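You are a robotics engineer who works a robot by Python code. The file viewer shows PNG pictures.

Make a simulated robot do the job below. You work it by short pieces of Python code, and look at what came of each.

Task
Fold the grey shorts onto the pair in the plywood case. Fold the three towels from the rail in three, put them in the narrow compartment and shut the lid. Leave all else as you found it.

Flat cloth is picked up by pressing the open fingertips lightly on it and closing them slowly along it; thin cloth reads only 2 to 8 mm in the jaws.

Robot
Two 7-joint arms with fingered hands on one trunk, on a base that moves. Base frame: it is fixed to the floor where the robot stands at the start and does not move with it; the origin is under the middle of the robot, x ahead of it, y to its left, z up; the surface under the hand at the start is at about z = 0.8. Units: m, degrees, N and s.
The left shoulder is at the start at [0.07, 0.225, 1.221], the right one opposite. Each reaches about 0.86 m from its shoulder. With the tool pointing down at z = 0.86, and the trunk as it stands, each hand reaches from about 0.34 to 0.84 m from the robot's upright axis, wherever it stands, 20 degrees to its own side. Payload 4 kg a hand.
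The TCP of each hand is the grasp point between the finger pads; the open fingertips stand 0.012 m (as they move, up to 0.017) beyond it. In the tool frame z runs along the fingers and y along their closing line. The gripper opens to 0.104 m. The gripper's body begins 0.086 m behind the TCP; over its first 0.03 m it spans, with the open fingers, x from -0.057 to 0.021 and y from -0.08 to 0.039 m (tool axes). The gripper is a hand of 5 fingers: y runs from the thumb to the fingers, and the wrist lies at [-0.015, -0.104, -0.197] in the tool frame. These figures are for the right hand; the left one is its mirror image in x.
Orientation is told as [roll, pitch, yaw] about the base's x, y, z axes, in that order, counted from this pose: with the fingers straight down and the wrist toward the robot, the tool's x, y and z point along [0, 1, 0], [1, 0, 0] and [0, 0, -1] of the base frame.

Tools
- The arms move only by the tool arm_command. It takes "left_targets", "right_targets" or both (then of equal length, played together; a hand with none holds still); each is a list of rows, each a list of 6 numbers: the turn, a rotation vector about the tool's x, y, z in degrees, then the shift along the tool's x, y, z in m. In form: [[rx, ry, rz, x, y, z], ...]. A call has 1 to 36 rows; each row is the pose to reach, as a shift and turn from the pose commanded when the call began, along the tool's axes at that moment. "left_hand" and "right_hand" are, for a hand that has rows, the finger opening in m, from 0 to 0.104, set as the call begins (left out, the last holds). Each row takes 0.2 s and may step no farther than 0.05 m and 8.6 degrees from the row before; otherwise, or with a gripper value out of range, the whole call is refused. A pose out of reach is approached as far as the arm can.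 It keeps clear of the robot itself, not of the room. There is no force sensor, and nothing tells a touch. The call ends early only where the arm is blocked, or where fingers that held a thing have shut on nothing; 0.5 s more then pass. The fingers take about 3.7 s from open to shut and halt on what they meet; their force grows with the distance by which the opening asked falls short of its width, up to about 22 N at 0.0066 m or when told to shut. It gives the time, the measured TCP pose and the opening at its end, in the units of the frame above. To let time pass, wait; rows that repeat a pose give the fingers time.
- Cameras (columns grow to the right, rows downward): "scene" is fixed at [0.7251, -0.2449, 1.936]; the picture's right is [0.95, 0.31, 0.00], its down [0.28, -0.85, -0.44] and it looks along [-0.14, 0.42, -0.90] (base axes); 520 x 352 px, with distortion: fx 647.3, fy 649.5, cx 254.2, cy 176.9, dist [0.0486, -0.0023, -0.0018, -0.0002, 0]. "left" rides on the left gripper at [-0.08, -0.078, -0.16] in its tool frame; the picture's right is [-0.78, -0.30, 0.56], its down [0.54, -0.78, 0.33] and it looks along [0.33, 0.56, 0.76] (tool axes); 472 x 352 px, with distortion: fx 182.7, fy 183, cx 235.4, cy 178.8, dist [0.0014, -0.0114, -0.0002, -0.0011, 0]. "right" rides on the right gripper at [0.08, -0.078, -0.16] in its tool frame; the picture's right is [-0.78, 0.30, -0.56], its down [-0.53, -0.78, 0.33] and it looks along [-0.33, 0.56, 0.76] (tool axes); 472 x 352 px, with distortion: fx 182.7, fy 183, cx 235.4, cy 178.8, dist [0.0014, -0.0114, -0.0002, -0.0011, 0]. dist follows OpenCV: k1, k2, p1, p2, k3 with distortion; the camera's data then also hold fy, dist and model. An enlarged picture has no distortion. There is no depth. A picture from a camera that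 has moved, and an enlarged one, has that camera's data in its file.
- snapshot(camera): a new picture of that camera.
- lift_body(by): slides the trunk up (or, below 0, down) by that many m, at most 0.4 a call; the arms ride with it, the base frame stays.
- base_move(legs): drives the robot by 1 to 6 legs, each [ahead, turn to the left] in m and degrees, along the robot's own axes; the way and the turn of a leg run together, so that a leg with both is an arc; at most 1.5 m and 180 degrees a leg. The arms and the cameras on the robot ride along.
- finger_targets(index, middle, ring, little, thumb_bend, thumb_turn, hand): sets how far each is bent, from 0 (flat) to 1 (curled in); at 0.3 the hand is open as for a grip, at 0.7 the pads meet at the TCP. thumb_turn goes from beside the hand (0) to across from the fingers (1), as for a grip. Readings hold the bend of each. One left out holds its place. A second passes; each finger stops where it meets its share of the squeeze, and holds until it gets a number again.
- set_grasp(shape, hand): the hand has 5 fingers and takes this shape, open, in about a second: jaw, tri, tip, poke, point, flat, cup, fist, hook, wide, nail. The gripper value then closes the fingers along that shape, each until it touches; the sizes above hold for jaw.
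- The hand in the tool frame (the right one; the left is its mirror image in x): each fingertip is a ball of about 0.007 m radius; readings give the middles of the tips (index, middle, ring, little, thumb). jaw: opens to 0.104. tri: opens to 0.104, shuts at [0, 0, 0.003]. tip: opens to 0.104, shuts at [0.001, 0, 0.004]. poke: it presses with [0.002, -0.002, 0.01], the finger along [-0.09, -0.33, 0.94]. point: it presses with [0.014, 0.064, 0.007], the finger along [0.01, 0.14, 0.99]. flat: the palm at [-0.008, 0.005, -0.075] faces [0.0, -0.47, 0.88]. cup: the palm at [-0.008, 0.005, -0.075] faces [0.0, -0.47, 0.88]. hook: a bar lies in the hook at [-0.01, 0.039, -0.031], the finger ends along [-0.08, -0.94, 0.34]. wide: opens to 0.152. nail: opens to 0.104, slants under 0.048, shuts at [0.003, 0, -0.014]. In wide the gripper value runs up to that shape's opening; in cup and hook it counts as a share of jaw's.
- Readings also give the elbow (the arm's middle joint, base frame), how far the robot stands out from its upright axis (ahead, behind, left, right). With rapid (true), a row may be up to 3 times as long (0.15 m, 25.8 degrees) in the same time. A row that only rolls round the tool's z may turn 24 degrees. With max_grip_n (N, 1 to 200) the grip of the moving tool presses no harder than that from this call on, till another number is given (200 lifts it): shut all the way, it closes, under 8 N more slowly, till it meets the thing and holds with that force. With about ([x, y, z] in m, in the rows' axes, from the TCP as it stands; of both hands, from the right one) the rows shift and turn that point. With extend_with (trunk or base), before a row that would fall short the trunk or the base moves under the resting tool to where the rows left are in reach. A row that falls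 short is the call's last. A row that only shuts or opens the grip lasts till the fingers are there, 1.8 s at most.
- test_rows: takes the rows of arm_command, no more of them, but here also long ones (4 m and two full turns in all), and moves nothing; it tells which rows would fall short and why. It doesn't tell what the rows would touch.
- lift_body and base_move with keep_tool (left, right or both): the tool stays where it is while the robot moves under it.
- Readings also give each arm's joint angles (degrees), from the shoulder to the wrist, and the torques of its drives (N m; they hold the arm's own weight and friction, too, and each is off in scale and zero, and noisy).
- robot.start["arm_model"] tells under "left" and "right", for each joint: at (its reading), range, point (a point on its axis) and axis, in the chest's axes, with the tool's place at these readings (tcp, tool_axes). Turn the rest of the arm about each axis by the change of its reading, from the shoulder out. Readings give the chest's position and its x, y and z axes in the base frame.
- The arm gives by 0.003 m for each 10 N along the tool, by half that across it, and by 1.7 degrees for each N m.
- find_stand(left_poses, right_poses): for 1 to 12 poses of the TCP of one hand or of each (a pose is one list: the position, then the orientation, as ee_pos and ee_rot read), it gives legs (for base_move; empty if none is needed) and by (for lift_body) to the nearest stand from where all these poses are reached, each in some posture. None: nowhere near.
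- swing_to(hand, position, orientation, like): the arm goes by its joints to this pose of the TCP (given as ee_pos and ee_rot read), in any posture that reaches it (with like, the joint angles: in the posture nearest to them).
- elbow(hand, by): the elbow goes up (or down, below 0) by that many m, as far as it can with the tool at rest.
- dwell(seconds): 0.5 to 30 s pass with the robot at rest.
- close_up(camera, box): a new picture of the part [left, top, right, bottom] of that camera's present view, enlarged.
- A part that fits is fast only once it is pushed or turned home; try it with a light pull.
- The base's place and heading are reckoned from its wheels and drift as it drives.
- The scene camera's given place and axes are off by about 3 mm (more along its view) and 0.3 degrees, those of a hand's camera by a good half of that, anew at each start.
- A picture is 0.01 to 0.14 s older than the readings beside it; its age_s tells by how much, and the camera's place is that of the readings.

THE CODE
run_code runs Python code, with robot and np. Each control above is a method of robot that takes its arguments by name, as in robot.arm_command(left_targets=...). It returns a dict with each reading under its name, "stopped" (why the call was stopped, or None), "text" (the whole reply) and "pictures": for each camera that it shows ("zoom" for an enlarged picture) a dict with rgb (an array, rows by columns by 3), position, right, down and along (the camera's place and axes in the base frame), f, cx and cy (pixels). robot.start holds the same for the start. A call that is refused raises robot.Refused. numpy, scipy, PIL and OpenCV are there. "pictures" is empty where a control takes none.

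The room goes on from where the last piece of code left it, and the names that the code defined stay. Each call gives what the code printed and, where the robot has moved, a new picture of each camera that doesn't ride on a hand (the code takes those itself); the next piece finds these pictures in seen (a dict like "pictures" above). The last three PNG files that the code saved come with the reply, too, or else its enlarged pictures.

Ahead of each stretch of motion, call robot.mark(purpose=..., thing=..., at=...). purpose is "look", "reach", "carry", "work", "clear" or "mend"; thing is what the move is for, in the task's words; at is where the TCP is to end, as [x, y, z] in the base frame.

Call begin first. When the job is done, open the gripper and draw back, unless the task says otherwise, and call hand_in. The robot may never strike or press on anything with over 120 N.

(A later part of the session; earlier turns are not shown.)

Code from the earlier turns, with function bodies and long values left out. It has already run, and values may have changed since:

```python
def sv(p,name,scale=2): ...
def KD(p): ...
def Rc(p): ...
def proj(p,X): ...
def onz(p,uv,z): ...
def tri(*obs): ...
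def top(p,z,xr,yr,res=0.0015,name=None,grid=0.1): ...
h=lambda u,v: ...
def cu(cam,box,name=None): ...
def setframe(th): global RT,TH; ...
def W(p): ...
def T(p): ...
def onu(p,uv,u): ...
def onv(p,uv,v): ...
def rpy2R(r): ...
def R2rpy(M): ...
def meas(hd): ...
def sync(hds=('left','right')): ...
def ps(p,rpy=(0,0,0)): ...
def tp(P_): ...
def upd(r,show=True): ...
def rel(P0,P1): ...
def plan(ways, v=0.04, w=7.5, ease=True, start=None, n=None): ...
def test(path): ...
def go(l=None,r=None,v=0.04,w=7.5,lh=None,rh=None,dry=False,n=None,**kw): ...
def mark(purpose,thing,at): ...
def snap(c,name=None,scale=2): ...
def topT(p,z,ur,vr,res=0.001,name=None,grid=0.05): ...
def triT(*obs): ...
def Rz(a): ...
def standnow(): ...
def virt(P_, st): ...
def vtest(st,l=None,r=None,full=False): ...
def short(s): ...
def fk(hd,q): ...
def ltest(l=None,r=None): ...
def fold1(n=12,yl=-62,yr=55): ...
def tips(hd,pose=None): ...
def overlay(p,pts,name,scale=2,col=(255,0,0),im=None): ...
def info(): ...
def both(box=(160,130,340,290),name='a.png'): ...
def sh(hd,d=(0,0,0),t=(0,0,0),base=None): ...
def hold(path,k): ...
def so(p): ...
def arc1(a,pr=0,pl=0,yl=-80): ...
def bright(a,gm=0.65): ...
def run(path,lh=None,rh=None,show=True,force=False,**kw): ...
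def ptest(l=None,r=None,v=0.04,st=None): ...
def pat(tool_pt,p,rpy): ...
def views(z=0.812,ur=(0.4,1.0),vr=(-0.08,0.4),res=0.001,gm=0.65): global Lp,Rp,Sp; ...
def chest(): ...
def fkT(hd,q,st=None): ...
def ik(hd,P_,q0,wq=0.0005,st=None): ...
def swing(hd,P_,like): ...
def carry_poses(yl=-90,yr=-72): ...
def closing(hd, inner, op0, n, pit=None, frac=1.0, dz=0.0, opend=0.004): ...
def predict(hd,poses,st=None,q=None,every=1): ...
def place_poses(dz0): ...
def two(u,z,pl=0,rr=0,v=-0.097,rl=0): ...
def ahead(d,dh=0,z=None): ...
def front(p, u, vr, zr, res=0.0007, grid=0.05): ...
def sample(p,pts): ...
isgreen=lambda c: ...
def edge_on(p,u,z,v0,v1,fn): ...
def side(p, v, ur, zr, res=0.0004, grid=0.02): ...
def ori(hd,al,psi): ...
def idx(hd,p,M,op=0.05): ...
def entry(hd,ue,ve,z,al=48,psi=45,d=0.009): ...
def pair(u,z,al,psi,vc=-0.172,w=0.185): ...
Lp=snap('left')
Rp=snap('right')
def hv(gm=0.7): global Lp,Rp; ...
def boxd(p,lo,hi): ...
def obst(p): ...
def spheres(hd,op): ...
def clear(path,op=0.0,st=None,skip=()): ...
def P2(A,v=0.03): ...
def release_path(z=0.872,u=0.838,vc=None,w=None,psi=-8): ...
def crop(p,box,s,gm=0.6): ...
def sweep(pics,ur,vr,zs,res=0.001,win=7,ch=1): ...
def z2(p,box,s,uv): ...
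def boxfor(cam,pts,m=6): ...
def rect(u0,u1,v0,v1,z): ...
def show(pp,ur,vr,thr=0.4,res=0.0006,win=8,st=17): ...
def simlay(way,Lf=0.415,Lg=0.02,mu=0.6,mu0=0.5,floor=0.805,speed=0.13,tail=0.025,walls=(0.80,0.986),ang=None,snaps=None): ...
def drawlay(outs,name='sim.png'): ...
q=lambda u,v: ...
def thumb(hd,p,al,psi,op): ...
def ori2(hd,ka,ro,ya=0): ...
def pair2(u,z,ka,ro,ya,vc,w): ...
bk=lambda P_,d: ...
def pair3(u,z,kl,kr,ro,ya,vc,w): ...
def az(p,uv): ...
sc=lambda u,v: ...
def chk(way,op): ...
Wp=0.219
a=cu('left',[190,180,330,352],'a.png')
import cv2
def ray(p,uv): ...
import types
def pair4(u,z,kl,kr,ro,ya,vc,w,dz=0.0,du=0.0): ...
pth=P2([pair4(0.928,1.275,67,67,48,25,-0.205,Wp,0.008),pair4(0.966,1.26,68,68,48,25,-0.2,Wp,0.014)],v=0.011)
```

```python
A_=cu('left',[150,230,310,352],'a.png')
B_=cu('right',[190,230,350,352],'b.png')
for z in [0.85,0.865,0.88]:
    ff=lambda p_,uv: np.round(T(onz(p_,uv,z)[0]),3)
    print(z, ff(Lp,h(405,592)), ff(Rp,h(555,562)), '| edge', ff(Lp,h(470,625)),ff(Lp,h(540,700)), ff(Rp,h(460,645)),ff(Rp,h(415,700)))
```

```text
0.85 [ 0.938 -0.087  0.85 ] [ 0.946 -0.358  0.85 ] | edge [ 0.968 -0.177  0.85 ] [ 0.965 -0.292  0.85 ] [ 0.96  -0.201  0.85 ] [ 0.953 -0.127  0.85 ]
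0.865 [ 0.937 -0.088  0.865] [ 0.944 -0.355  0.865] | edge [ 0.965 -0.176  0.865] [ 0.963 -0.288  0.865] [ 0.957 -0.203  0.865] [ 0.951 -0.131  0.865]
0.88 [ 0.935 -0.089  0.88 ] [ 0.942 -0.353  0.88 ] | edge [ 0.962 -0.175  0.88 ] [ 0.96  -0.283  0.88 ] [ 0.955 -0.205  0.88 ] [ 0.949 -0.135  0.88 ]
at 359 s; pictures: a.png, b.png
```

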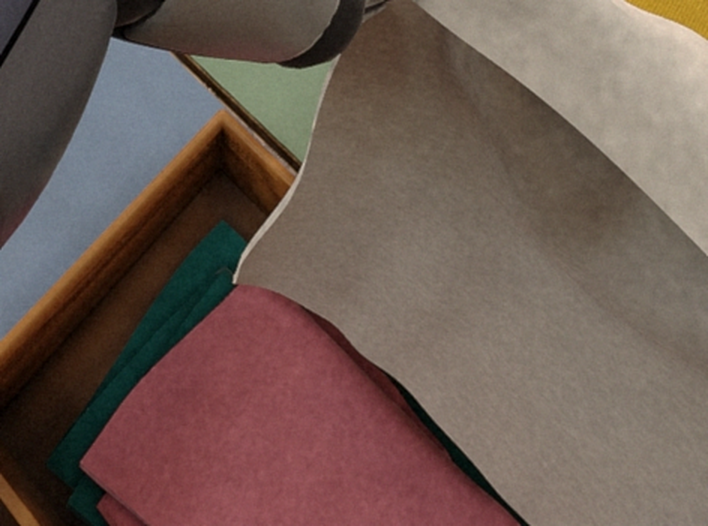

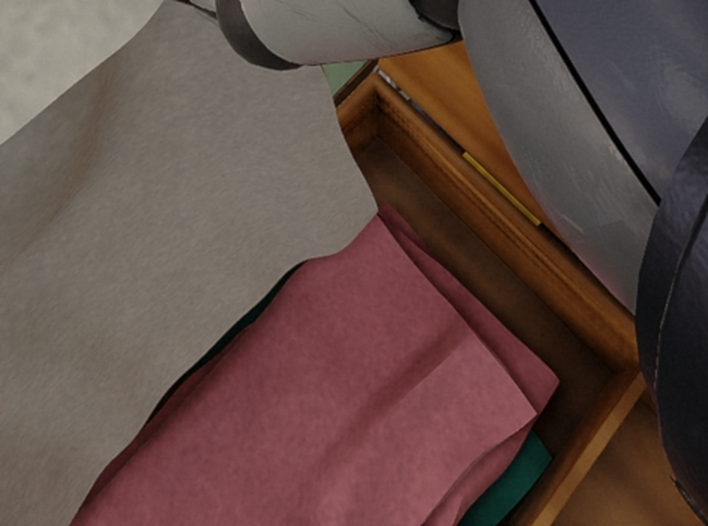

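```python
def hemline(p_,z,vr=(-0.37,-0.07),ur=(0.90,1.0),res=0.0005):
    vs=np.arange(vr[0],vr[1],0.004); us=np.arange(ur[0],ur[1],res)
    out=[]
    K=np.array([[p_['f'],0,p_['cx']],[0,p_.get('fy',None) or p_['f'],p_['cy']],[0,0,1.]]); D=np.zeros(5) if p_.get('dist',None) is None else np.array(p_['dist'],float)
    M=np.array([p_['right'],p_['down'],p_['along']])
    img=cv2.GaussianBlur(p_['rgb'].astype(np.float32),(0,0),0.8)
    for v_ in vs:
        P_=np.array([W([u_,v_,z]) for u_ in us]); c=(P_-p_['position'])@M.T
        uv_,_=cv2.projectPoints(c,np.zeros(3),np.zeros(3),K,D); uv_=uv_.reshape(-1,2).astype(np.float32)
        ok=(uv_[:,0]>0)&(uv_[:,0]<img.shape[1]-1)&(uv_[:,1]>0)&(uv_[:,1]<img.shape[0]-1)
        col=cv2.remap(img,uv_[:,0][None],uv_[:,1][None],cv2.INTER_LINEAR)[0]
        grey=(col[:,1]>0.8*col[:,0])&(col[:,1]<1.1*col[:,0])&(col[:,1]>55)&ok
        idx=[i for i in range(1,len(us)-8) if grey[i:i+8].all() and ok[i-1] and not grey[i-1]]
        out.append(us[idx[0]] if idx else np.nan)
    return vs,np.array(out)
for z in [0.83,0.84,0.85,0.86,0.87,0.88,0.89,0.90]:
    vs_,ul=hemline(A_,z); _,ur_=hemline(B_,z); m=np.isfinite(ul+ur_); d=(ul-ur_)[m]
    print(z,m.sum(),round(d.mean(),4),round(d.std(),4))
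vs_,ul=hemline(A_,0.86); _,ur_=hemline(B_,0.86)
print(np.round(np.c_[vs_,ul,ur_][::2],3).tolist())
```

```text
0.83 48 0.0002 0.0015
0.84 47 0.0004 0.0011
0.85 45 0.0006 0.0008
0.86 44 0.0007 0.0006
0.87 43 0.0008 0.0003
0.88 41 0.001 0.0003
0.89 39 0.0012 0.0005
0.9 38 0.0013 0.0008
[[-0.37, nan, 0.986], [-0.362, nan, 0.958], [-0.354, nan, 0.947], [-0.346, nan, 0.947], [-0.338, nan, 0.946], [-0.33, nan, 0.946], [-0.322, nan, 0.947], [-0.314, nan, 0.951], [-0.306, nan, 0.956], [-0.298, nan, 0.959], [-0.29, 0.961, 0.96], [-0.282, 0.961, 0.96], [-0.274, 0.96, 0.96], [-0.266, 0.961, 0.96], [-0.258, 0.962, 0.96], [-0.25, 0.962, 0.961], [-0.242, 0.962, 0.961], [-0.234, 0.962, 0.961], [-0.226, 0.962, 0.961], [-0.218, 0.963, 0.962], [-0.21, 0.963, 0.962], [-0.202, 0.963, 0.963], [-0.194, 0.963, 0.962], [-0.186, 0.962, 0.961], [-0.178, 0.96, 0.96], [-0.17, 0.959, 0.958], [-0.162, 0.959, 0.958], [-0.154, 0.96, 0.959], [-0.146, 0.959, 0.959], [-0.138, 0.957, 0.957], [-0.13, 0.955, 0.955], [-0.122, 0.953, 0.953], [-0.114, 0.951, nan], [-0.106, 0.947, nan], [-0.098, 0.944, nan], [-0.09, 0.938, nan], [-0.082, 0.944, nan], [-0.074, nan, nan]]
at 359 s; pictures: none, as the robot has not moved
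```

```python
DZ=0.014
pth=P2([pair4(0.977,1.253,68,68,48,25,-0.2,Wp,DZ),pair4(0.977,1.232,68,68,48,25,-0.2,Wp,DZ)],v=0.008)
clear(pth)
mark('work','grey towel',[0.977,-0.2,1.232])
r=run(hold(pth,1))
A_=cu('left',[150,230,310,352],'a.png')
B_=cu('right',[190,230,350,352],'b.png')
for z in [0.84,0.85,0.86,0.87]:
    vs_,ul=hemline(A_,z); _,ur_=hemline(B_,z); m=np.isfinite(ul+ur_); d=(ul-ur_)[m]
    print(z,m.sum(),round(d.mean(),4),round(d.std(),4))
vs_,ul=hemline(A_,0.85); _,ur_=hemline(B_,0.85)
print(np.round(np.c_[vs_,ul,ur_][::4],3).tolist())
```

```text
left 6 rows; ik err 0.000; j6 -100..-98; elbow end [0.72 0.2  1.32] {}
right 6 rows; ik err 0.000; j6 -71..-68; elbow end [ 0.52 -0.29  1.19] {}
t 360.7 stopped None base [0.2989, 0.0586, -29.9] chest z 1.3113
  left [ 0.9762 -0.0929  1.239 ] [-46.6  -1.7  57.1] open 0.0 q [90.7, 1.4, -81.5, 65.0, 28.4, -98.4, 144.8] elb [0.72 0.2  1.32]
  right [ 0.977  -0.3095  1.225 ] [ 46.5  -1.8 -57.1] open 0.0 q [63.4, 17.6, -24.2, 69.6, 22.8, -67.7, 72.0] elb [ 0.52 -0.29  1.18]
0.84 44 0.003 0.0005
0.85 42 0.0031 0.0004
0.86 40 0.0031 0.0005
0.87 40 0.0033 0.0005
[[-0.37, nan, nan], [-0.354, nan, 0.959], [-0.338, nan, 0.957], [-0.322, nan, 0.957], [-0.306, nan, 0.963], [-0.29, 0.972, 0.968], [-0.274, 0.971, 0.967], [-0.258, 0.97, 0.967], [-0.242, 0.97, 0.967], [-0.226, 0.97, 0.967], [-0.21, 0.97, 0.967], [-0.194, 0.97, 0.967], [-0.178, 0.968, 0.965], [-0.162, 0.967, 0.964], [-0.146, 0.967, 0.964], [-0.13, 0.964, 0.961], [-0.114, 0.96, nan], [-0.098, 0.954, nan], [-0.082, 0.953, nan]]
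at 361 s; pictures: scene, a.png, b.png
```

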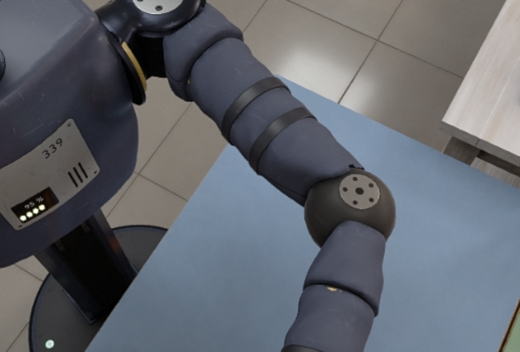

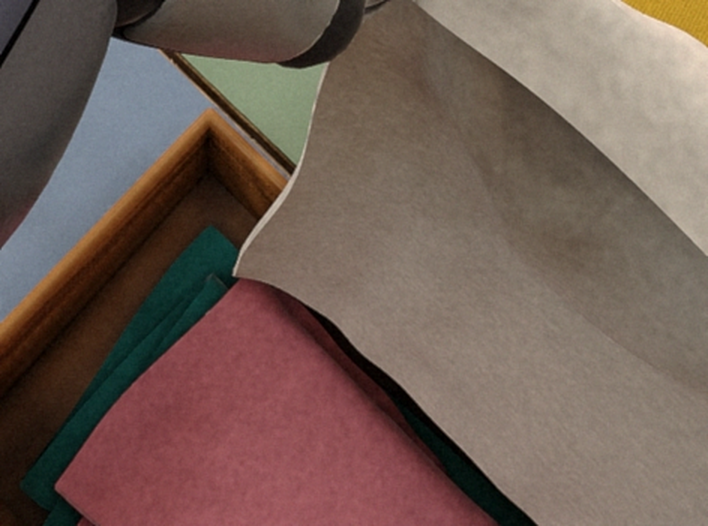

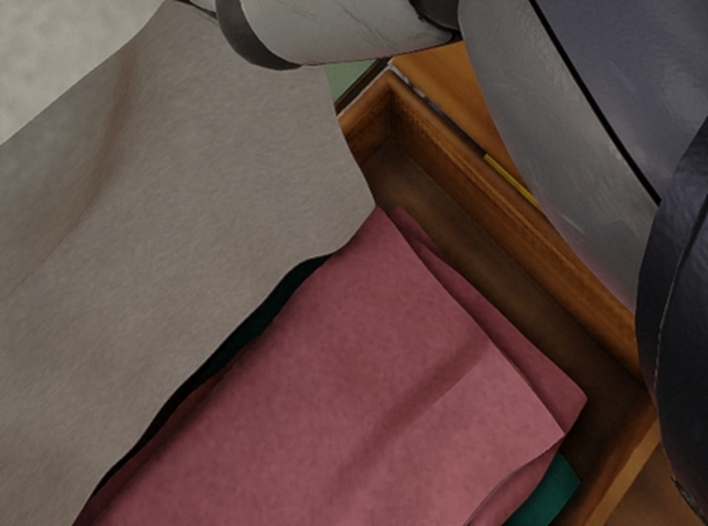

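```python
pth=P2([pair4(0.974,1.218,68,68,48,25,-0.2,Wp,DZ),pair4(0.955,1.204,68,68,48,26,-0.2,Wp,DZ),pair4(0.92,1.182,68,68,48,28,-0.202,Wp,0.012),pair4(0.872,1.147,68,68,45,33,-0.205,Wp,0.010),pair4(0.818,1.104,68,68,42,39,-0.208,Wp,0.008)],v=[.009,.012,.015,.02,.02])
clear(pth)
mark('work','grey towel',[0.818,-0.208,1.104])
r=run(pth)
hv()
```

```text
left 14 rows; ik err 0.000; j6 -115..-98; elbow end [0.71 0.19 1.26] {}
right 14 rows; ik err 0.000; j6 -68..-45; elbow end [ 0.32 -0.34  1.07] {'hand lid': (0.027, 13, 15), 'hand rail': (0.026, 1, 4)}
t 364.9 stopped None base [0.2989, 0.0586, -29.9] chest z 1.3133
  left [ 0.8179 -0.1007  1.1083] [-50.  -15.6  48.4] open 0.0 q [79.7, 0.1, -101.2, 93.8, 15.9, -115.0, 163.3] elb [0.71 0.19 1.25]
  right [ 0.8181 -0.3179  1.0999] [ 49.8 -15.9 -48.8] open 0.0 q [20.7, 37.7, -14.8, 106.4, 25.0, -45.0, 70.1] elb [ 0.32 -0.34  1.07]
at 365 s; pictures: scene, left.png, right.png
```

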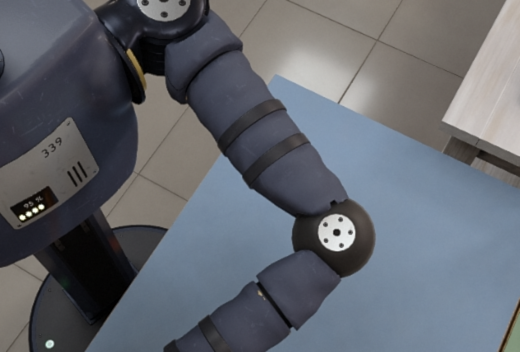

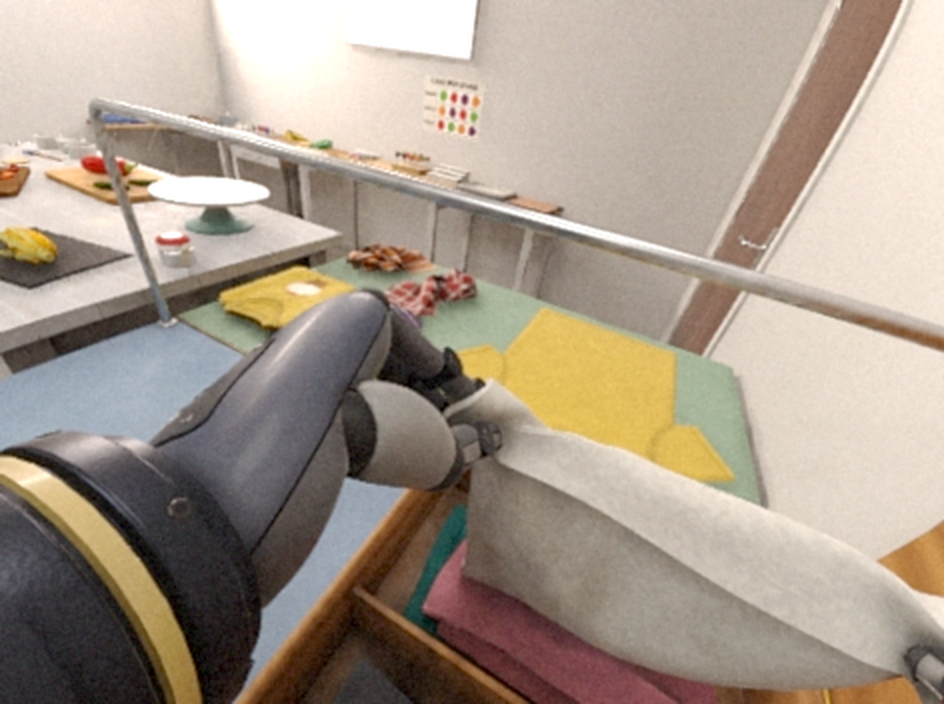

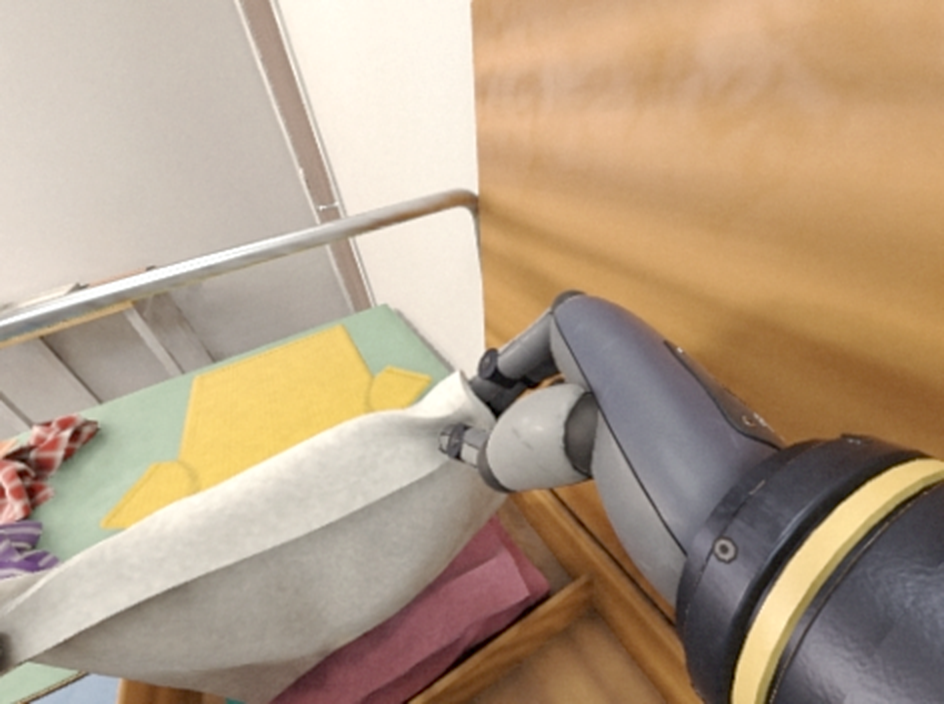

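```python
for z in [0.85,0.87]:
    print(z,'L',[np.round(T(onz(Lp,h(*uv),z)[0]),3)[:2].tolist() for uv in [(466,573),(520,600),(580,638),(640,665),(720,683)]])
    print(z,'R',[np.round(T(onz(Rp,h(*uv),z)[0]),3)[:2].tolist() for uv in [(505,500),(460,550),(400,605),(330,655),(268,698),(200,690)]])
A_=cu('left',[190,215,390,352],'a.png')
B_=cu('right',[100,215,300,352],'b.png')
```

```text
0.85 L [[0.872, -0.105], [0.878, -0.163], [0.877, -0.226], [0.885, -0.282], [0.909, -0.354]]
0.85 R [[0.922, -0.382], [0.898, -0.31], [0.882, -0.235], [0.876, -0.165], [0.872, -0.11], [0.91, -0.053]]
0.87 L [[0.863, -0.106], [0.868, -0.162], [0.868, -0.222], [0.875, -0.275], [0.898, -0.343]]
0.87 R [[0.909, -0.377], [0.887, -0.308], [0.871, -0.237], [0.866, -0.171], [0.863, -0.119], [0.898, -0.064]]
at 366 s; pictures: a.png, b.png
```

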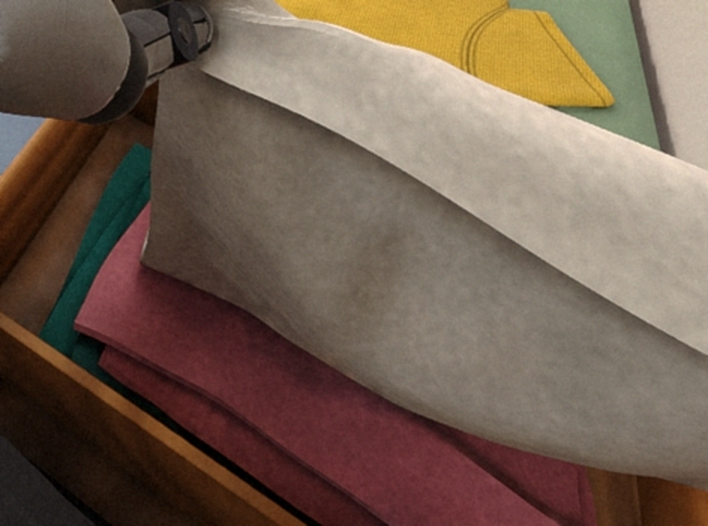

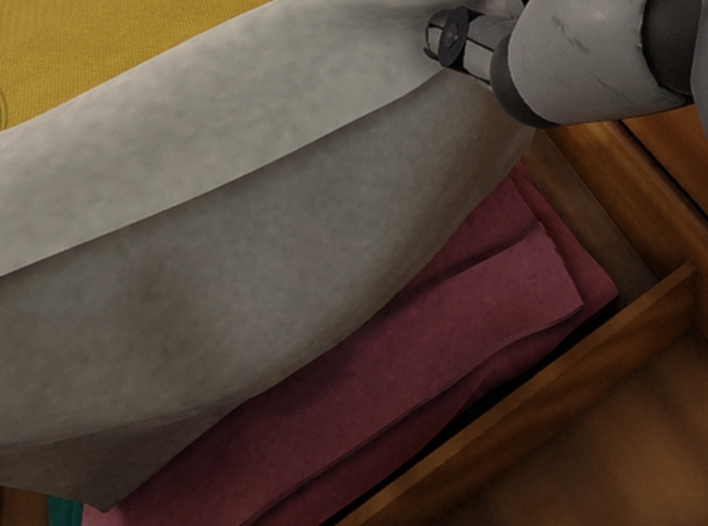

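```python
import dis,io,contextlib
s=io.StringIO()
with contextlib.redirect_stdout(s): dis.dis(simlay)
L_=s.getvalue().splitlines()
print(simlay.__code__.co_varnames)
txt=' '.join(l.split('(')[-1].rstrip(')') if '(' in l else '' for l in L_[:330])
print(' '.join(txt.split()))
txt=' '.join(l.split('(')[-1].rstrip(')') if '(' in l else '' for l in L_[-110:])
print(' '.join(txt.split()))
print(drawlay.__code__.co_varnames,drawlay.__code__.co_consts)
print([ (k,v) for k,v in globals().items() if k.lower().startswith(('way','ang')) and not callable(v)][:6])
```

```text
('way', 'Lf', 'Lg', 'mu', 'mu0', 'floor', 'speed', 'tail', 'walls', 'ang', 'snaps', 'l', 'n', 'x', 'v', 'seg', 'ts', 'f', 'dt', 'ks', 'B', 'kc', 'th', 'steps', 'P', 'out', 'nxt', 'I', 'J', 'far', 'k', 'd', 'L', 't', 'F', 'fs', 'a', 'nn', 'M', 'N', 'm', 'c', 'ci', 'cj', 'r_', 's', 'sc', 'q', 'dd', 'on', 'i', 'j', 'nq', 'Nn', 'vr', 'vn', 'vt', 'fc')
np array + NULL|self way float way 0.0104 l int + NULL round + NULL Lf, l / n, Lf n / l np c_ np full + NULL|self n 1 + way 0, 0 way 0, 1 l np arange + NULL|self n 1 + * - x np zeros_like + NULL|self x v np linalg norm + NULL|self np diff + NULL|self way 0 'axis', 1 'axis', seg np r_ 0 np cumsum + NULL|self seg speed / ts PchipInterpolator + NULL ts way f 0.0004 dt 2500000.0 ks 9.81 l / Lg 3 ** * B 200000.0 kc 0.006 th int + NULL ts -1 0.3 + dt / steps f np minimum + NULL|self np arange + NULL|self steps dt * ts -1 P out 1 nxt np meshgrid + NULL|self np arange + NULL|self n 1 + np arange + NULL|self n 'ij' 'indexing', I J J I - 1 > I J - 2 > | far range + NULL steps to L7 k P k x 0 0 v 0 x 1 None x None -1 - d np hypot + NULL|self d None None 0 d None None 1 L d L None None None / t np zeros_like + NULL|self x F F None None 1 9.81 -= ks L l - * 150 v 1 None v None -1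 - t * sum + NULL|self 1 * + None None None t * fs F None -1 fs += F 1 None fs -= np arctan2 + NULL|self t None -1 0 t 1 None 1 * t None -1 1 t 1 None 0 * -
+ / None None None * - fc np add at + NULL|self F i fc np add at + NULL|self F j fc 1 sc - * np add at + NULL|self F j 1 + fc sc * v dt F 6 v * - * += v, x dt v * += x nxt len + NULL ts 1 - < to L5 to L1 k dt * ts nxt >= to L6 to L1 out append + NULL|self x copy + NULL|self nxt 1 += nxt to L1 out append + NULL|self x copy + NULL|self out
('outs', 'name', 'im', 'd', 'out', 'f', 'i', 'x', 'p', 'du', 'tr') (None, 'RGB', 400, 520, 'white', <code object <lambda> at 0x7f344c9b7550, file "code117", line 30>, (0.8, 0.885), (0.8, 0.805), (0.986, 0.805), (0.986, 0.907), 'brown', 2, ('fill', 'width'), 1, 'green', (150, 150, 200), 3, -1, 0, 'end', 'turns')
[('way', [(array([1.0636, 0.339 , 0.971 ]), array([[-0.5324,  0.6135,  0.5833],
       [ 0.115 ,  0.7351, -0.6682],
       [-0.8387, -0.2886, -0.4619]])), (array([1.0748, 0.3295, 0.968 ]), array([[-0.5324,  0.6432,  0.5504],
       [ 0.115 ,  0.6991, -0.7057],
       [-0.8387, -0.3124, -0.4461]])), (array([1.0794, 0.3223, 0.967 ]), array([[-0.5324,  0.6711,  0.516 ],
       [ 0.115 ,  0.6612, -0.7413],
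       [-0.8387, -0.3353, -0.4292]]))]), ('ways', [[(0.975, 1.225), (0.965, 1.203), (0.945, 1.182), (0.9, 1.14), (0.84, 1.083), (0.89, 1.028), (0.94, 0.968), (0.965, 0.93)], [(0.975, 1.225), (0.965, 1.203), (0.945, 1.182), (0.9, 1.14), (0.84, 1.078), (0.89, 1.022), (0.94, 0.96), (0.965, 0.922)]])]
at 366 s; pictures: none, as the robot has not moved
```

```python
from PIL import Image, ImageDraw
def silh(x,cam=(0.72,1.27),z0=0.87):
    m=x[:,1]<1.0
    s_=(x[m,0]-cam[0])/(cam[1]-x[m,1]); i=np.argmin(s_)
    return round(cam[0]+s_[i]*(cam[1]-z0),3), np.round(x[m][i],3)
res=[]
for dz in [0.0,0.012,0.024]:
    wy=[(0.975,1.26+dz),(0.975,1.235+dz),(0.965,1.215+dz),(0.94,1.19+dz),(0.895,1.147+dz),(0.845,1.104+dz)]
    o=simlay(wy,Lf=0.39,floor=0.842)
    print(dz,silh(o[-1]),'end',np.round(o[-1][-1],3))
    res.append(o)
print(np.round(res[0][-1][::3],3).tolist())
```

```text
0.0 (np.float64(0.837), array([0.838, 0.867])) end [0.981 0.845]
0.012 (np.float64(0.844), array([0.845, 0.868])) end [0.977 0.845]
0.024 (np.float64(0.856), array([0.856, 0.87 ])) end [0.977 0.845]
[[0.845, 1.104], [0.845, 1.073], [0.844, 1.042], [0.843, 1.011], [0.843, 0.98], [0.842, 0.949], [0.84, 0.918], [0.838, 0.888], [0.842, 0.857], [0.868, 0.845], [0.899, 0.845], [0.929, 0.845], [0.96, 0.845]]
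at 366 s; pictures: none, as the robot has not moved
```

```python
print(np.round(T(Lp['position']),3),np.round(T(Rp['position']),3))
for nm,pp_,pts in [('L upper',Lp,[(492,380),(550,430),(640,455),(760,505),(860,557)]),('L lower',Lp,[(495,460),(600,512),(700,572),(800,632),(900,672)]),
                 ('R upper',Rp,[(462,372),(400,408),(300,440),(180,497),(60,560)]),('R lower',Rp,[(445,465),(340,520),(220,572),(100,620)])]:
    print(nm)
    for uv in pts:
        print('   ',uv,[np.round(T(onz(pp_,h(*uv),z)[0]),3).tolist() for z in (1.12,1.10,1.08)])
C_=cu('left',[215,180,275,300],'c.png')
```

```text
[ 0.686 -0.142  1.245] [ 0.686 -0.274  1.237]
L upper
    (492, 380) [[0.843, -0.093, 1.12], [0.868, -0.086, 1.1], [0.893, -0.078, 1.08]]
    (550, 430) [[0.826, -0.134, 1.12], [0.848, -0.133, 1.1], [0.87, -0.131, 1.08]]
    (640, 455) [[0.836, -0.177, 1.12], [0.86, -0.182, 1.1], [0.884, -0.188, 1.08]]
    (760, 505) [[0.839, -0.229, 1.12], [0.863, -0.243, 1.1], [0.888, -0.257, 1.08]]
    (860, 557) [[0.834, -0.268, 1.12], [0.858, -0.288, 1.1], [0.882, -0.308, 1.08]]
L lower
    (495, 460) [[0.793, -0.119, 1.12], [0.81, -0.115, 1.1], [0.827, -0.111, 1.08]]
    (600, 512) [[0.794, -0.165, 1.12], [0.811, -0.169, 1.1], [0.828, -0.173, 1.08]]
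    (700, 572) [[0.79, -0.203, 1.12], [0.806, -0.213, 1.1], [0.823, -0.223, 1.08]]
    (800, 632) [[0.786, -0.236, 1.12], [0.802, -0.251, 1.1], [0.818, -0.266, 1.08]]
    (900, 672) [[0.789, -0.269, 1.12], [0.806, -0.289, 1.1], [0.822, -0.31, 1.08]]
R upper
    (462, 372) [[0.835, -0.329, 1.12], [0.861, -0.338, 1.1], [0.886, -0.348, 1.08]]
    (400, 408) [[0.829, -0.291, 1.12], [0.853, -0.294, 1.1], [0.878, -0.297, 1.08]]
    (300, 440) [[0.837, -0.244, 1.12], [0.863, -0.238, 1.1], [0.889, -0.233, 1.08]]
    (180, 497) [[0.834, -0.193, 1.12], [0.86, -0.179, 1.1], [0.885, -0.165, 1.08]]
    (60, 560) [[0.828, -0.151, 1.12], [0.853, -0.13, 1.1], [0.877, -0.109, 1.08]]
R lower
    (445, 465) [[0.784, -0.295, 1.12], [0.801, -0.299, 1.1], [0.817, -0.302, 1.08]]
    (340, 520) [[0.784, -0.252, 1.12], [0.801, -0.248, 1.1], [0.817, -0.245, 1.08]]
    (220, 572) [[0.788, -0.211, 1.12], [0.805, -0.2, 1.1], [0.822, -0.19, 1.08]]
    (100, 620) [[0.792, -0.174, 1.12], [0.81, -0.157, 1.1], [0.828, -0.139, 1.08]]
at 366 s; pictures: c.png
```

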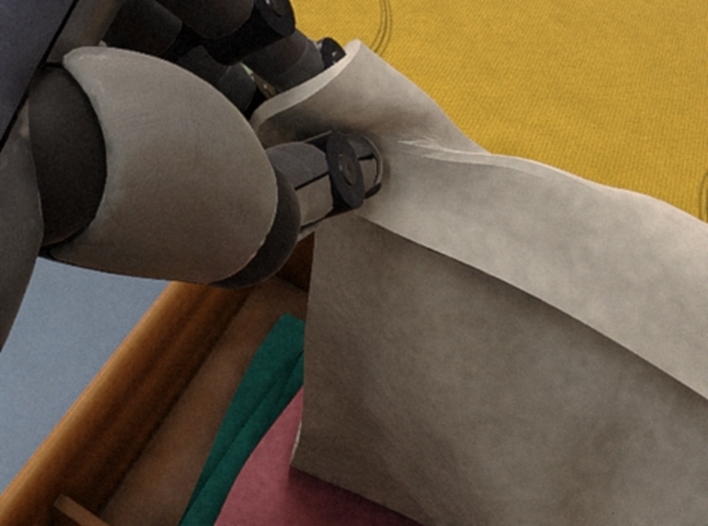

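```python
pth=P2([pair4(0.815,1.078,68,68,42,39,-0.208,Wp,0.02)],v=0.012)
clear(pth)
mark('work','grey towel',[0.815,-0.208,1.078])
r=run(pth)
hv()
```

```text
left 4 rows; ik err 0.000; j6 -115..-114; elbow end [0.71 0.19 1.24] {}
right 4 rows; ik err 0.000; j6 -44..-40; elbow end [ 0.31 -0.33  1.06] {'hand lid': (0.025, 3, 15)}
t 366.9 stopped None base [0.2989, 0.0586, -29.9] chest z 1.313
  left [ 0.8149 -0.1009  1.088 ] [-50.  -15.6  48.4] open 0.0 q [75.8, 0.0, -100.7, 92.6, 12.0, -114.8, 162.7] elb [0.71 0.2  1.23]
  right [ 0.815  -0.3175  1.0678] [ 49.9 -15.8 -48.6] open 0.0 q [17.5, 36.7, -14.9, 104.2, 23.5, -40.3, 69.3] elb [ 0.31 -0.33  1.06]
at 367 s; pictures: scene, left.png, right.png
```

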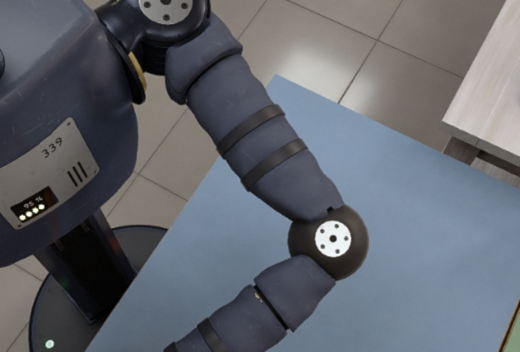

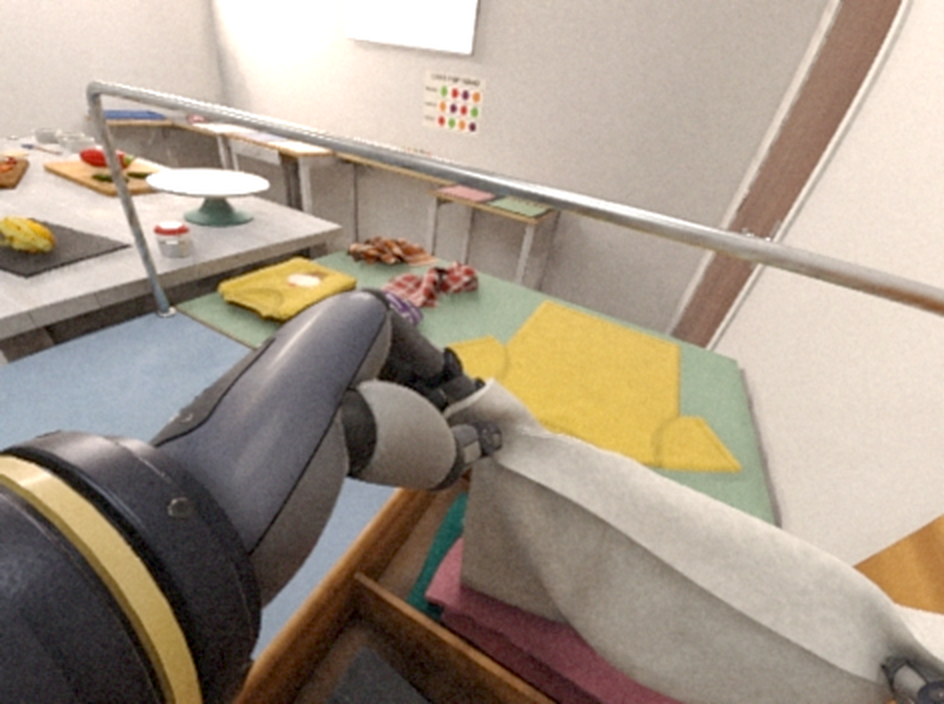

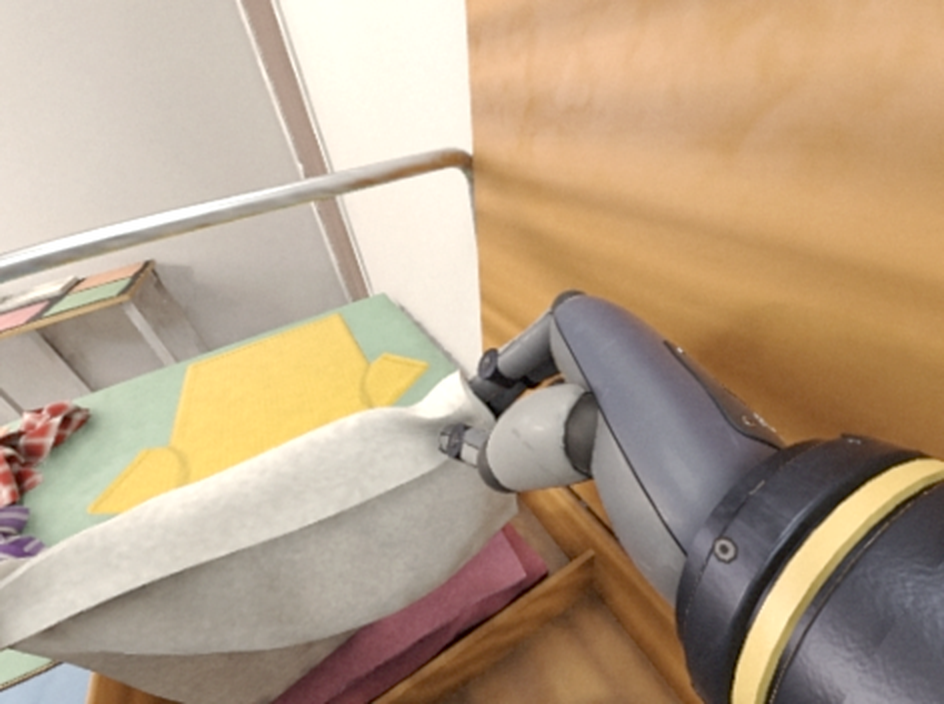

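```python
for z in [0.85,0.87,0.90]:
    print(z,'L',[np.round(T(onz(Lp,h(*uv),z)[0]),3)[:2].tolist() for uv in [(461,584),(520,607),(570,625),(610,665),(665,698)]])
    print(z,'R',[np.round(T(onz(Rp,h(*uv),z)[0]),3)[:2].tolist() for uv in [(518,508),(480,545),(420,598),(355,632),(310,668),(275,698),(260,652),(150,652)]])
A_=cu('left',[190,215,390,352],'a.png')
B_=cu('right',[100,215,300,352],'b.png')
```

```text
0.85 L [[0.848, -0.107], [0.859, -0.165], [0.87, -0.211], [0.858, -0.251], [0.858, -0.298]]
0.85 R [[0.884, -0.379], [0.871, -0.325], [0.858, -0.256], [0.863, -0.196], [0.857, -0.157], [0.851, -0.128], [0.891, -0.118], [0.944, -0.023]]
0.87 L [[0.839, -0.109], [0.85, -0.164], [0.86, -0.207], [0.849, -0.245], [0.849, -0.29]]
0.87 R [[0.872, -0.373], [0.86, -0.322], [0.848, -0.257], [0.853, -0.201], [0.847, -0.163], [0.841, -0.136], [0.879, -0.127], [0.929, -0.037]]
0.9 L [[0.826, -0.112], [0.836, -0.162], [0.845, -0.202], [0.835, -0.236], [0.835, -0.277]]
0.9 R [[0.855, -0.364], [0.844, -0.318], [0.833, -0.258], [0.838, -0.207], [0.832, -0.173], [0.827, -0.149], [0.862, -0.14], [0.907, -0.059]]
at 367 s; pictures: a.png, b.png
```

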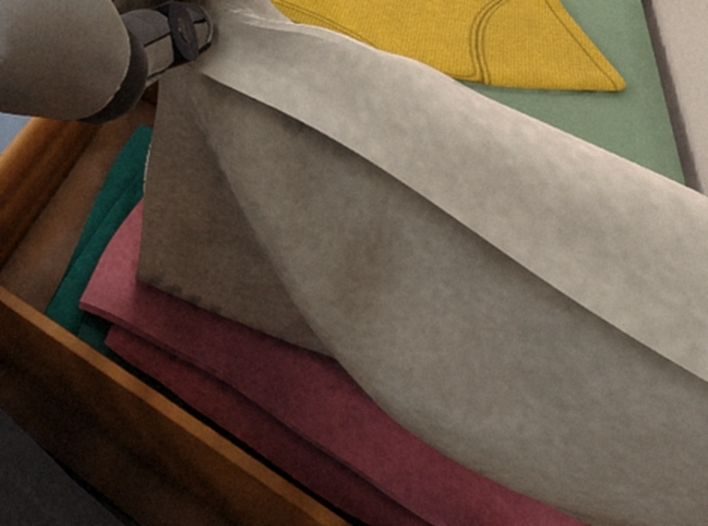

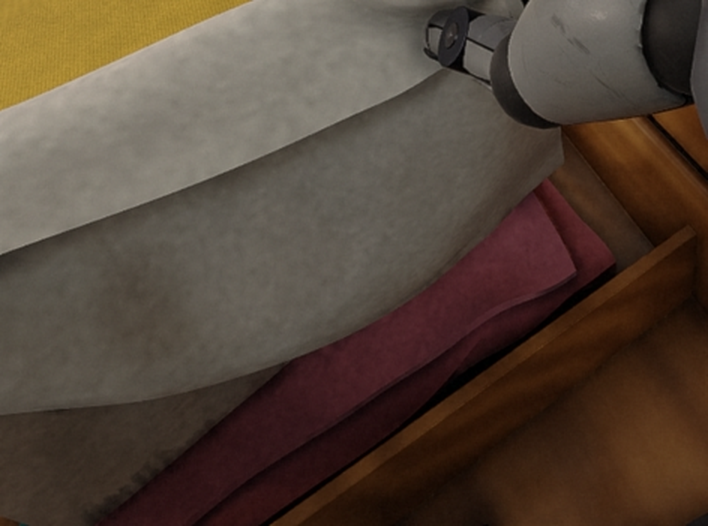

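```python
base_=[(0.975,1.24),(0.975,1.21),(0.965,1.197),(0.945,1.18),(0.905,1.147),(0.858,1.104),(0.855,1.078)]
for Lf in [0.355,0.365]:
  for nm,c2 in [('A',[(0.89,1.045),(0.942,0.988),(0.965,0.952)]),('B',[(0.885,1.038),(0.937,0.982),(0.965,0.945)])]:
    o=simlay(base_+c2,Lf=Lf,floor=0.842)
    print(Lf,nm,'silh',silh(o[4])[0],silh(o[5])[0],'crease',[round(x[:,0].min(),3) for x in o[6:]],'end',np.round(o[-1][-1],3), 'far',round(o[-1][:14,0].max(),3))
print(np.round(o[-1][::2],3).tolist())
```

```text
0.355 A silh 0.865 0.84 crease [np.float64(0.826), np.float64(0.834), np.float64(0.841)] end [0.975 0.845] far 0.965
0.355 B silh 0.865 0.841 crease [np.float64(0.821), np.float64(0.83), np.float64(0.834)] end [0.976 0.845] far 0.965
0.365 A silh 0.854 0.832 crease [np.float64(0.819), np.float64(0.832), np.float64(0.833)] end [0.975 0.845] far 0.965
0.365 B silh 0.854 0.832 crease [np.float64(0.813), np.float64(0.828), np.float64(0.831)] end [0.975 0.845] far 0.965
[[0.965, 0.945], [0.964, 0.924], [0.962, 0.903], [0.959, 0.883], [0.952, 0.863], [0.934, 0.852], [0.914, 0.851], [0.893, 0.851], [0.872, 0.853], [0.853, 0.861], [0.833, 0.86], [0.84, 0.845], [0.86, 0.845], [0.881, 0.845], [0.902, 0.845], [0.923, 0.845], [0.944, 0.845], [0.965, 0.845]]
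at 367 s; pictures: none, as the robot has not moved
```

```python
pth=P2([pair4(0.85,1.038,70,70,47,33,-0.215,Wp,0.016),pair4(0.905,0.983,73,73,53,27,-0.219,Wp,0.012)],v=0.016)
clear(pth)
mark('work','grey towel',[0.905,-0.219,0.983])
r=run(pth)
hv()
```

```text
left 10 rows; ik err 0.000; j6 -114..-95; elbow end [0.68 0.16 1.19] {}
right 10 rows; ik err 0.000; j6 -49..-41; elbow end [ 0.42 -0.28  1.06] {'hand lid': (0.016, 7, 15)}
t 369.7 stopped None base [0.2989, 0.0586, -29.9] chest z 1.3138
  left [ 0.9041 -0.1116  0.9892] [-40.4  -3.8  58.5] open 0.0 q [65.1, -6.8, -87.9, 57.8, 12.5, -95.6, 156.4] elb [0.67 0.17 1.18]
  right [ 0.9053 -0.3279  0.9763] [ 40.   -3.8 -58.6] open 0.0 q [33.7, 19.8, -20.8, 75.3, 10.3, -49.2, 72.7] elb [ 0.42 -0.27  1.06]
at 370 s; pictures: scene, left.png, right.png
```

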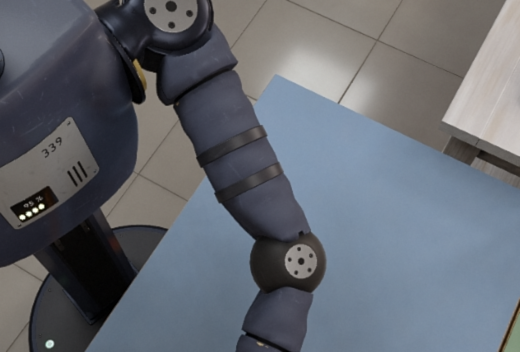

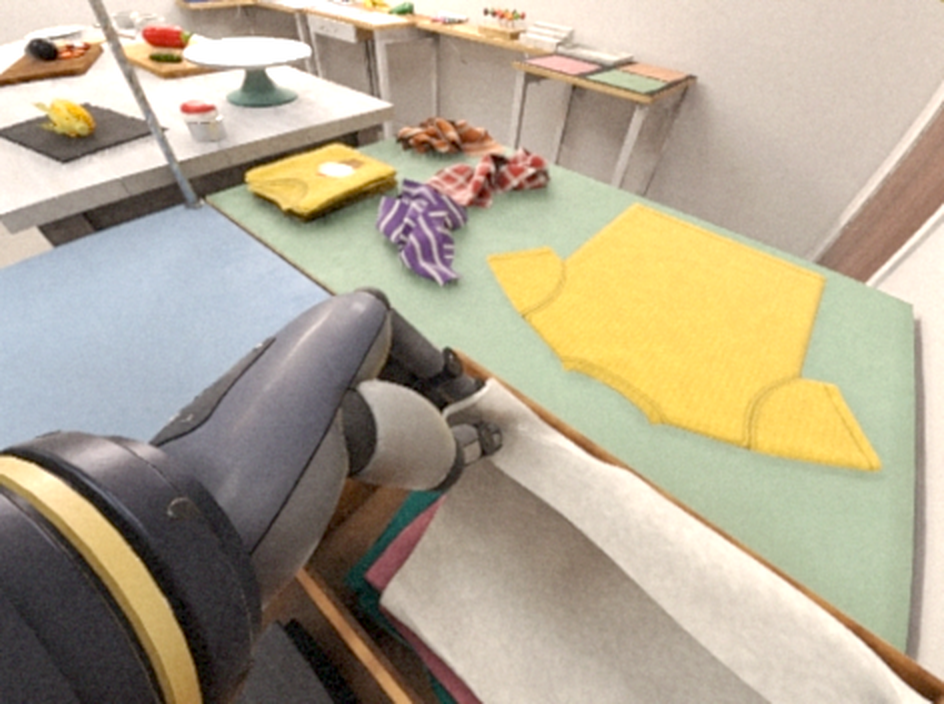

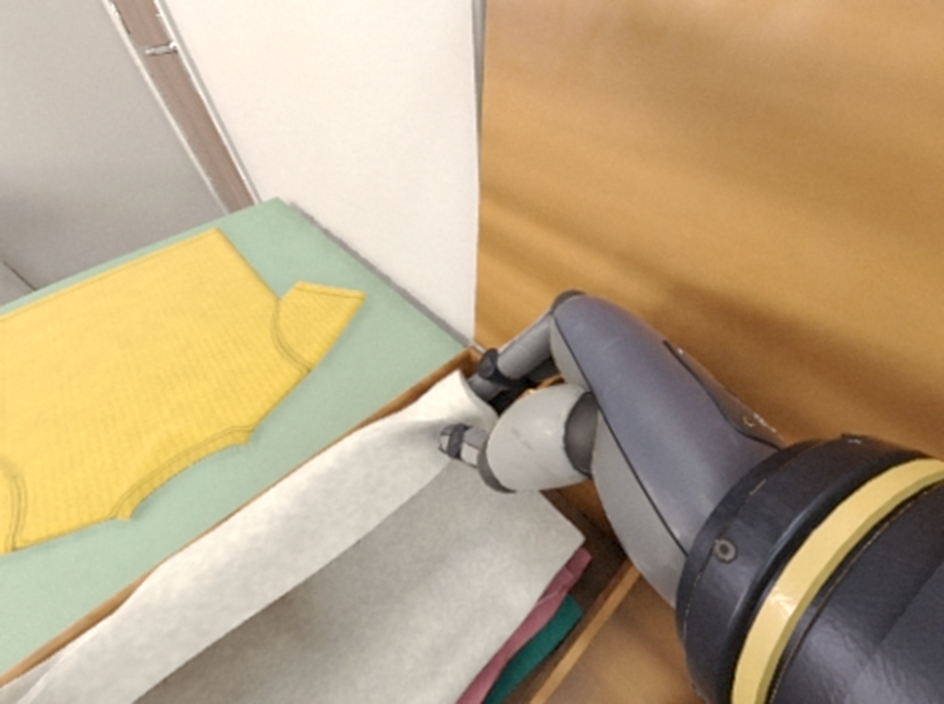

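```python
for z in [0.86,0.875,0.89]:
    print(z,'L',[np.round(T(onz(Lp,h(*uv),z)[0]),3)[:2].tolist() for uv in [(381,602),(420,640),(450,670),(484,700),(410,555),(445,497)]])
    print(z,'R',[np.round(T(onz(Rp,h(*uv),z)[0]),3)[:2].tolist() for uv in [(585,540),(550,585),(510,637),(458,700),(540,490)]])
pth=P2([pair4(0.938,0.95,70,76,58,22,-0.219,Wp,0.008),pair4(0.917,0.917,69,78,68,20,-0.219,Wp,0.004),pair4(0.88,0.902,69,78,78,18,-0.219,Wp,0.0),pair4(0.855,0.899,69,78,87,16,-0.219,Wp,0.0)],v=0.016)
clear(pth)
```

```text
0.86 L [[0.82, -0.108], [0.823, -0.143], [0.824, -0.168], [0.828, -0.193], [0.852, -0.102], [0.9, -0.091]]
0.86 R [[0.833, -0.369], [0.831, -0.33], [0.829, -0.29], [0.828, -0.247], [0.878, -0.373]]
0.875 L [[0.82, -0.111], [0.823, -0.144], [0.824, -0.168], [0.827, -0.191], [0.851, -0.105], [0.896, -0.095]]
0.875 R [[0.832, -0.364], [0.831, -0.327], [0.829, -0.29], [0.827, -0.249], [0.876, -0.367]]
0.89 L [[0.82, -0.114], [0.822, -0.145], [0.824, -0.167], [0.827, -0.19], [0.849, -0.108], [0.892, -0.099]]
0.89 R [[0.832, -0.359], [0.83, -0.324], [0.828, -0.289], [0.827, -0.25], [0.873, -0.362]]
left 11 rows; ik err 0.000; j6 -93..-82; elbow end [0.65 0.14 1.17] {'hand left wall': (0.017, 8, 14), 'hand divider': (0.016, 10, 12)}
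right 11 rows; ik err 0.000; j6 -81..-49; elbow end [ 0.49 -0.24  1.1 ] {'hand right wall': (0.022, 8, 14), 'hand divider': (0.019, 10, 12), 'hand lid': (0.017, 0, 15)}
at 370 s; pictures: none, as the robot has not moved
```

```python
mark('work','grey towel',[0.855,-0.219,0.899])
r=run(pth)
hv()
```

```text
t 373.0 stopped None base [0.2989, 0.0586, -29.9] chest z 1.3132
  left [ 0.8545 -0.1117  0.8993] [-9.3 19.2 71.9] open 0.0 q [65.4, -12.2, -80.5, 35.7, 46.3, -87.6, 144.5] elb [0.66 0.14 1.18]
  right [ 0.8548 -0.3282  0.8991] [  6.5  10.7 -72.9] open 0.0 q [45.8, 11.3, -25.6, 55.2, 3.0, -80.7, 72.6] elb [ 0.49 -0.25  1.1 ]
at 373 s; pictures: scene, left.png, right.png
```

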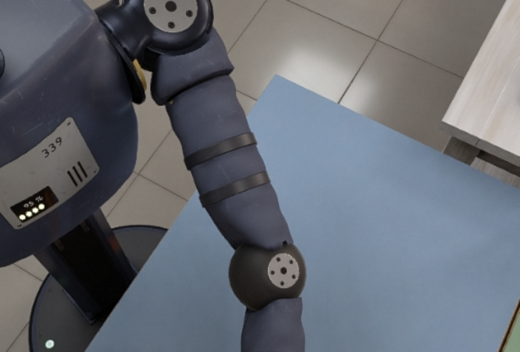

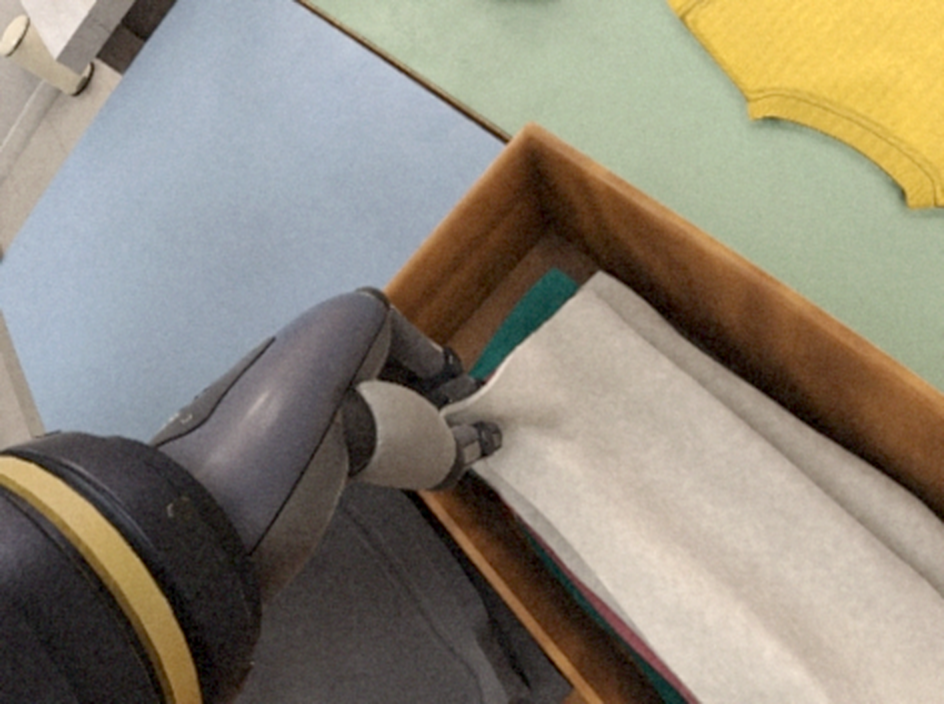

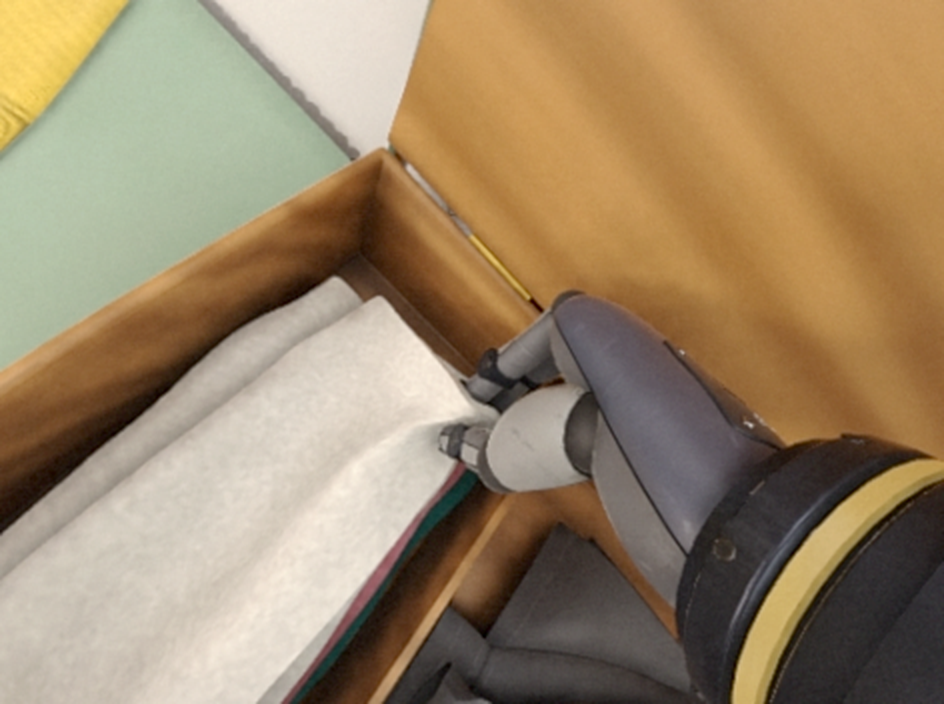

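```python
def pr(pp_,pts,zs_):
    for z in zs_: print('  ',z,[np.round(T(onz(pp_,h(*uv),z)[0]),3)[:2].tolist() for uv in pts])
print(np.round(T(Lp['position']),3),np.round(T(Rp['position']),3))
print('far crease L'); pr(Lp,[(588,288),(680,365),(800,475),(940,595)],[0.865,0.88])
print('first end L'); pr(Lp,[(598,272),(700,345),(820,435),(940,520)],[0.845,0.86])
print('far crease R'); pr(Rp,[(382,296),(300,345),(150,462),(3,575)],[0.865,0.88])
print('first end R'); pr(Rp,[(336,277),(220,345),(100,455),(3,535)],[0.845,0.86])
print('hem L'); pr(Lp,[(480,470),(540,520),(600,585),(670,680)],[0.88,0.895])
print('hem R'); pr(Rp,[(458,465),(400,540),(330,630),(260,700)],[0.88,0.895])
A_=cu('left',[215,120,415,300],'a.png')
B_=cu('right',[90,120,290,300],'b.png')
```

```text
[ 0.899 -0.144  1.086] [ 0.9   -0.267  1.079]
far crease L
   0.865 [[0.952, -0.094], [0.951, -0.16], [0.948, -0.233], [0.949, -0.306]]
   0.88 [[0.949, -0.097], [0.948, -0.159], [0.944, -0.227], [0.946, -0.295]]
first end L
   0.845 [[0.969, -0.087], [0.972, -0.161], [0.974, -0.234], [0.98, -0.297]]
   0.86 [[0.964, -0.09], [0.968, -0.16], [0.97, -0.229], [0.975, -0.287]]
far crease R
   0.865 [[0.939, -0.361], [0.946, -0.306], [0.946, -0.223], [0.949, -0.162]]
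   0.88 [[0.936, -0.355], [0.943, -0.303], [0.943, -0.226], [0.945, -0.17]]
first end R
   0.845 [[0.97, -0.356], [0.977, -0.279], [0.968, -0.208], [0.966, -0.163]]
   0.86 [[0.966, -0.35], [0.972, -0.278], [0.963, -0.212], [0.962, -0.169]]
hem L
   0.88 [[0.833, -0.125], [0.84, -0.166], [0.841, -0.207], [0.836, -0.254]]
   0.895 [[0.838, -0.127], [0.845, -0.164], [0.845, -0.202], [0.841, -0.246]]
hem R
   0.88 [[0.838, -0.316], [0.837, -0.269], [0.837, -0.223], [0.841, -0.19]]
   0.895 [[0.843, -0.312], [0.842, -0.269], [0.842, -0.226], [0.846, -0.196]]
at 373 s; pictures: a.png, b.png
```

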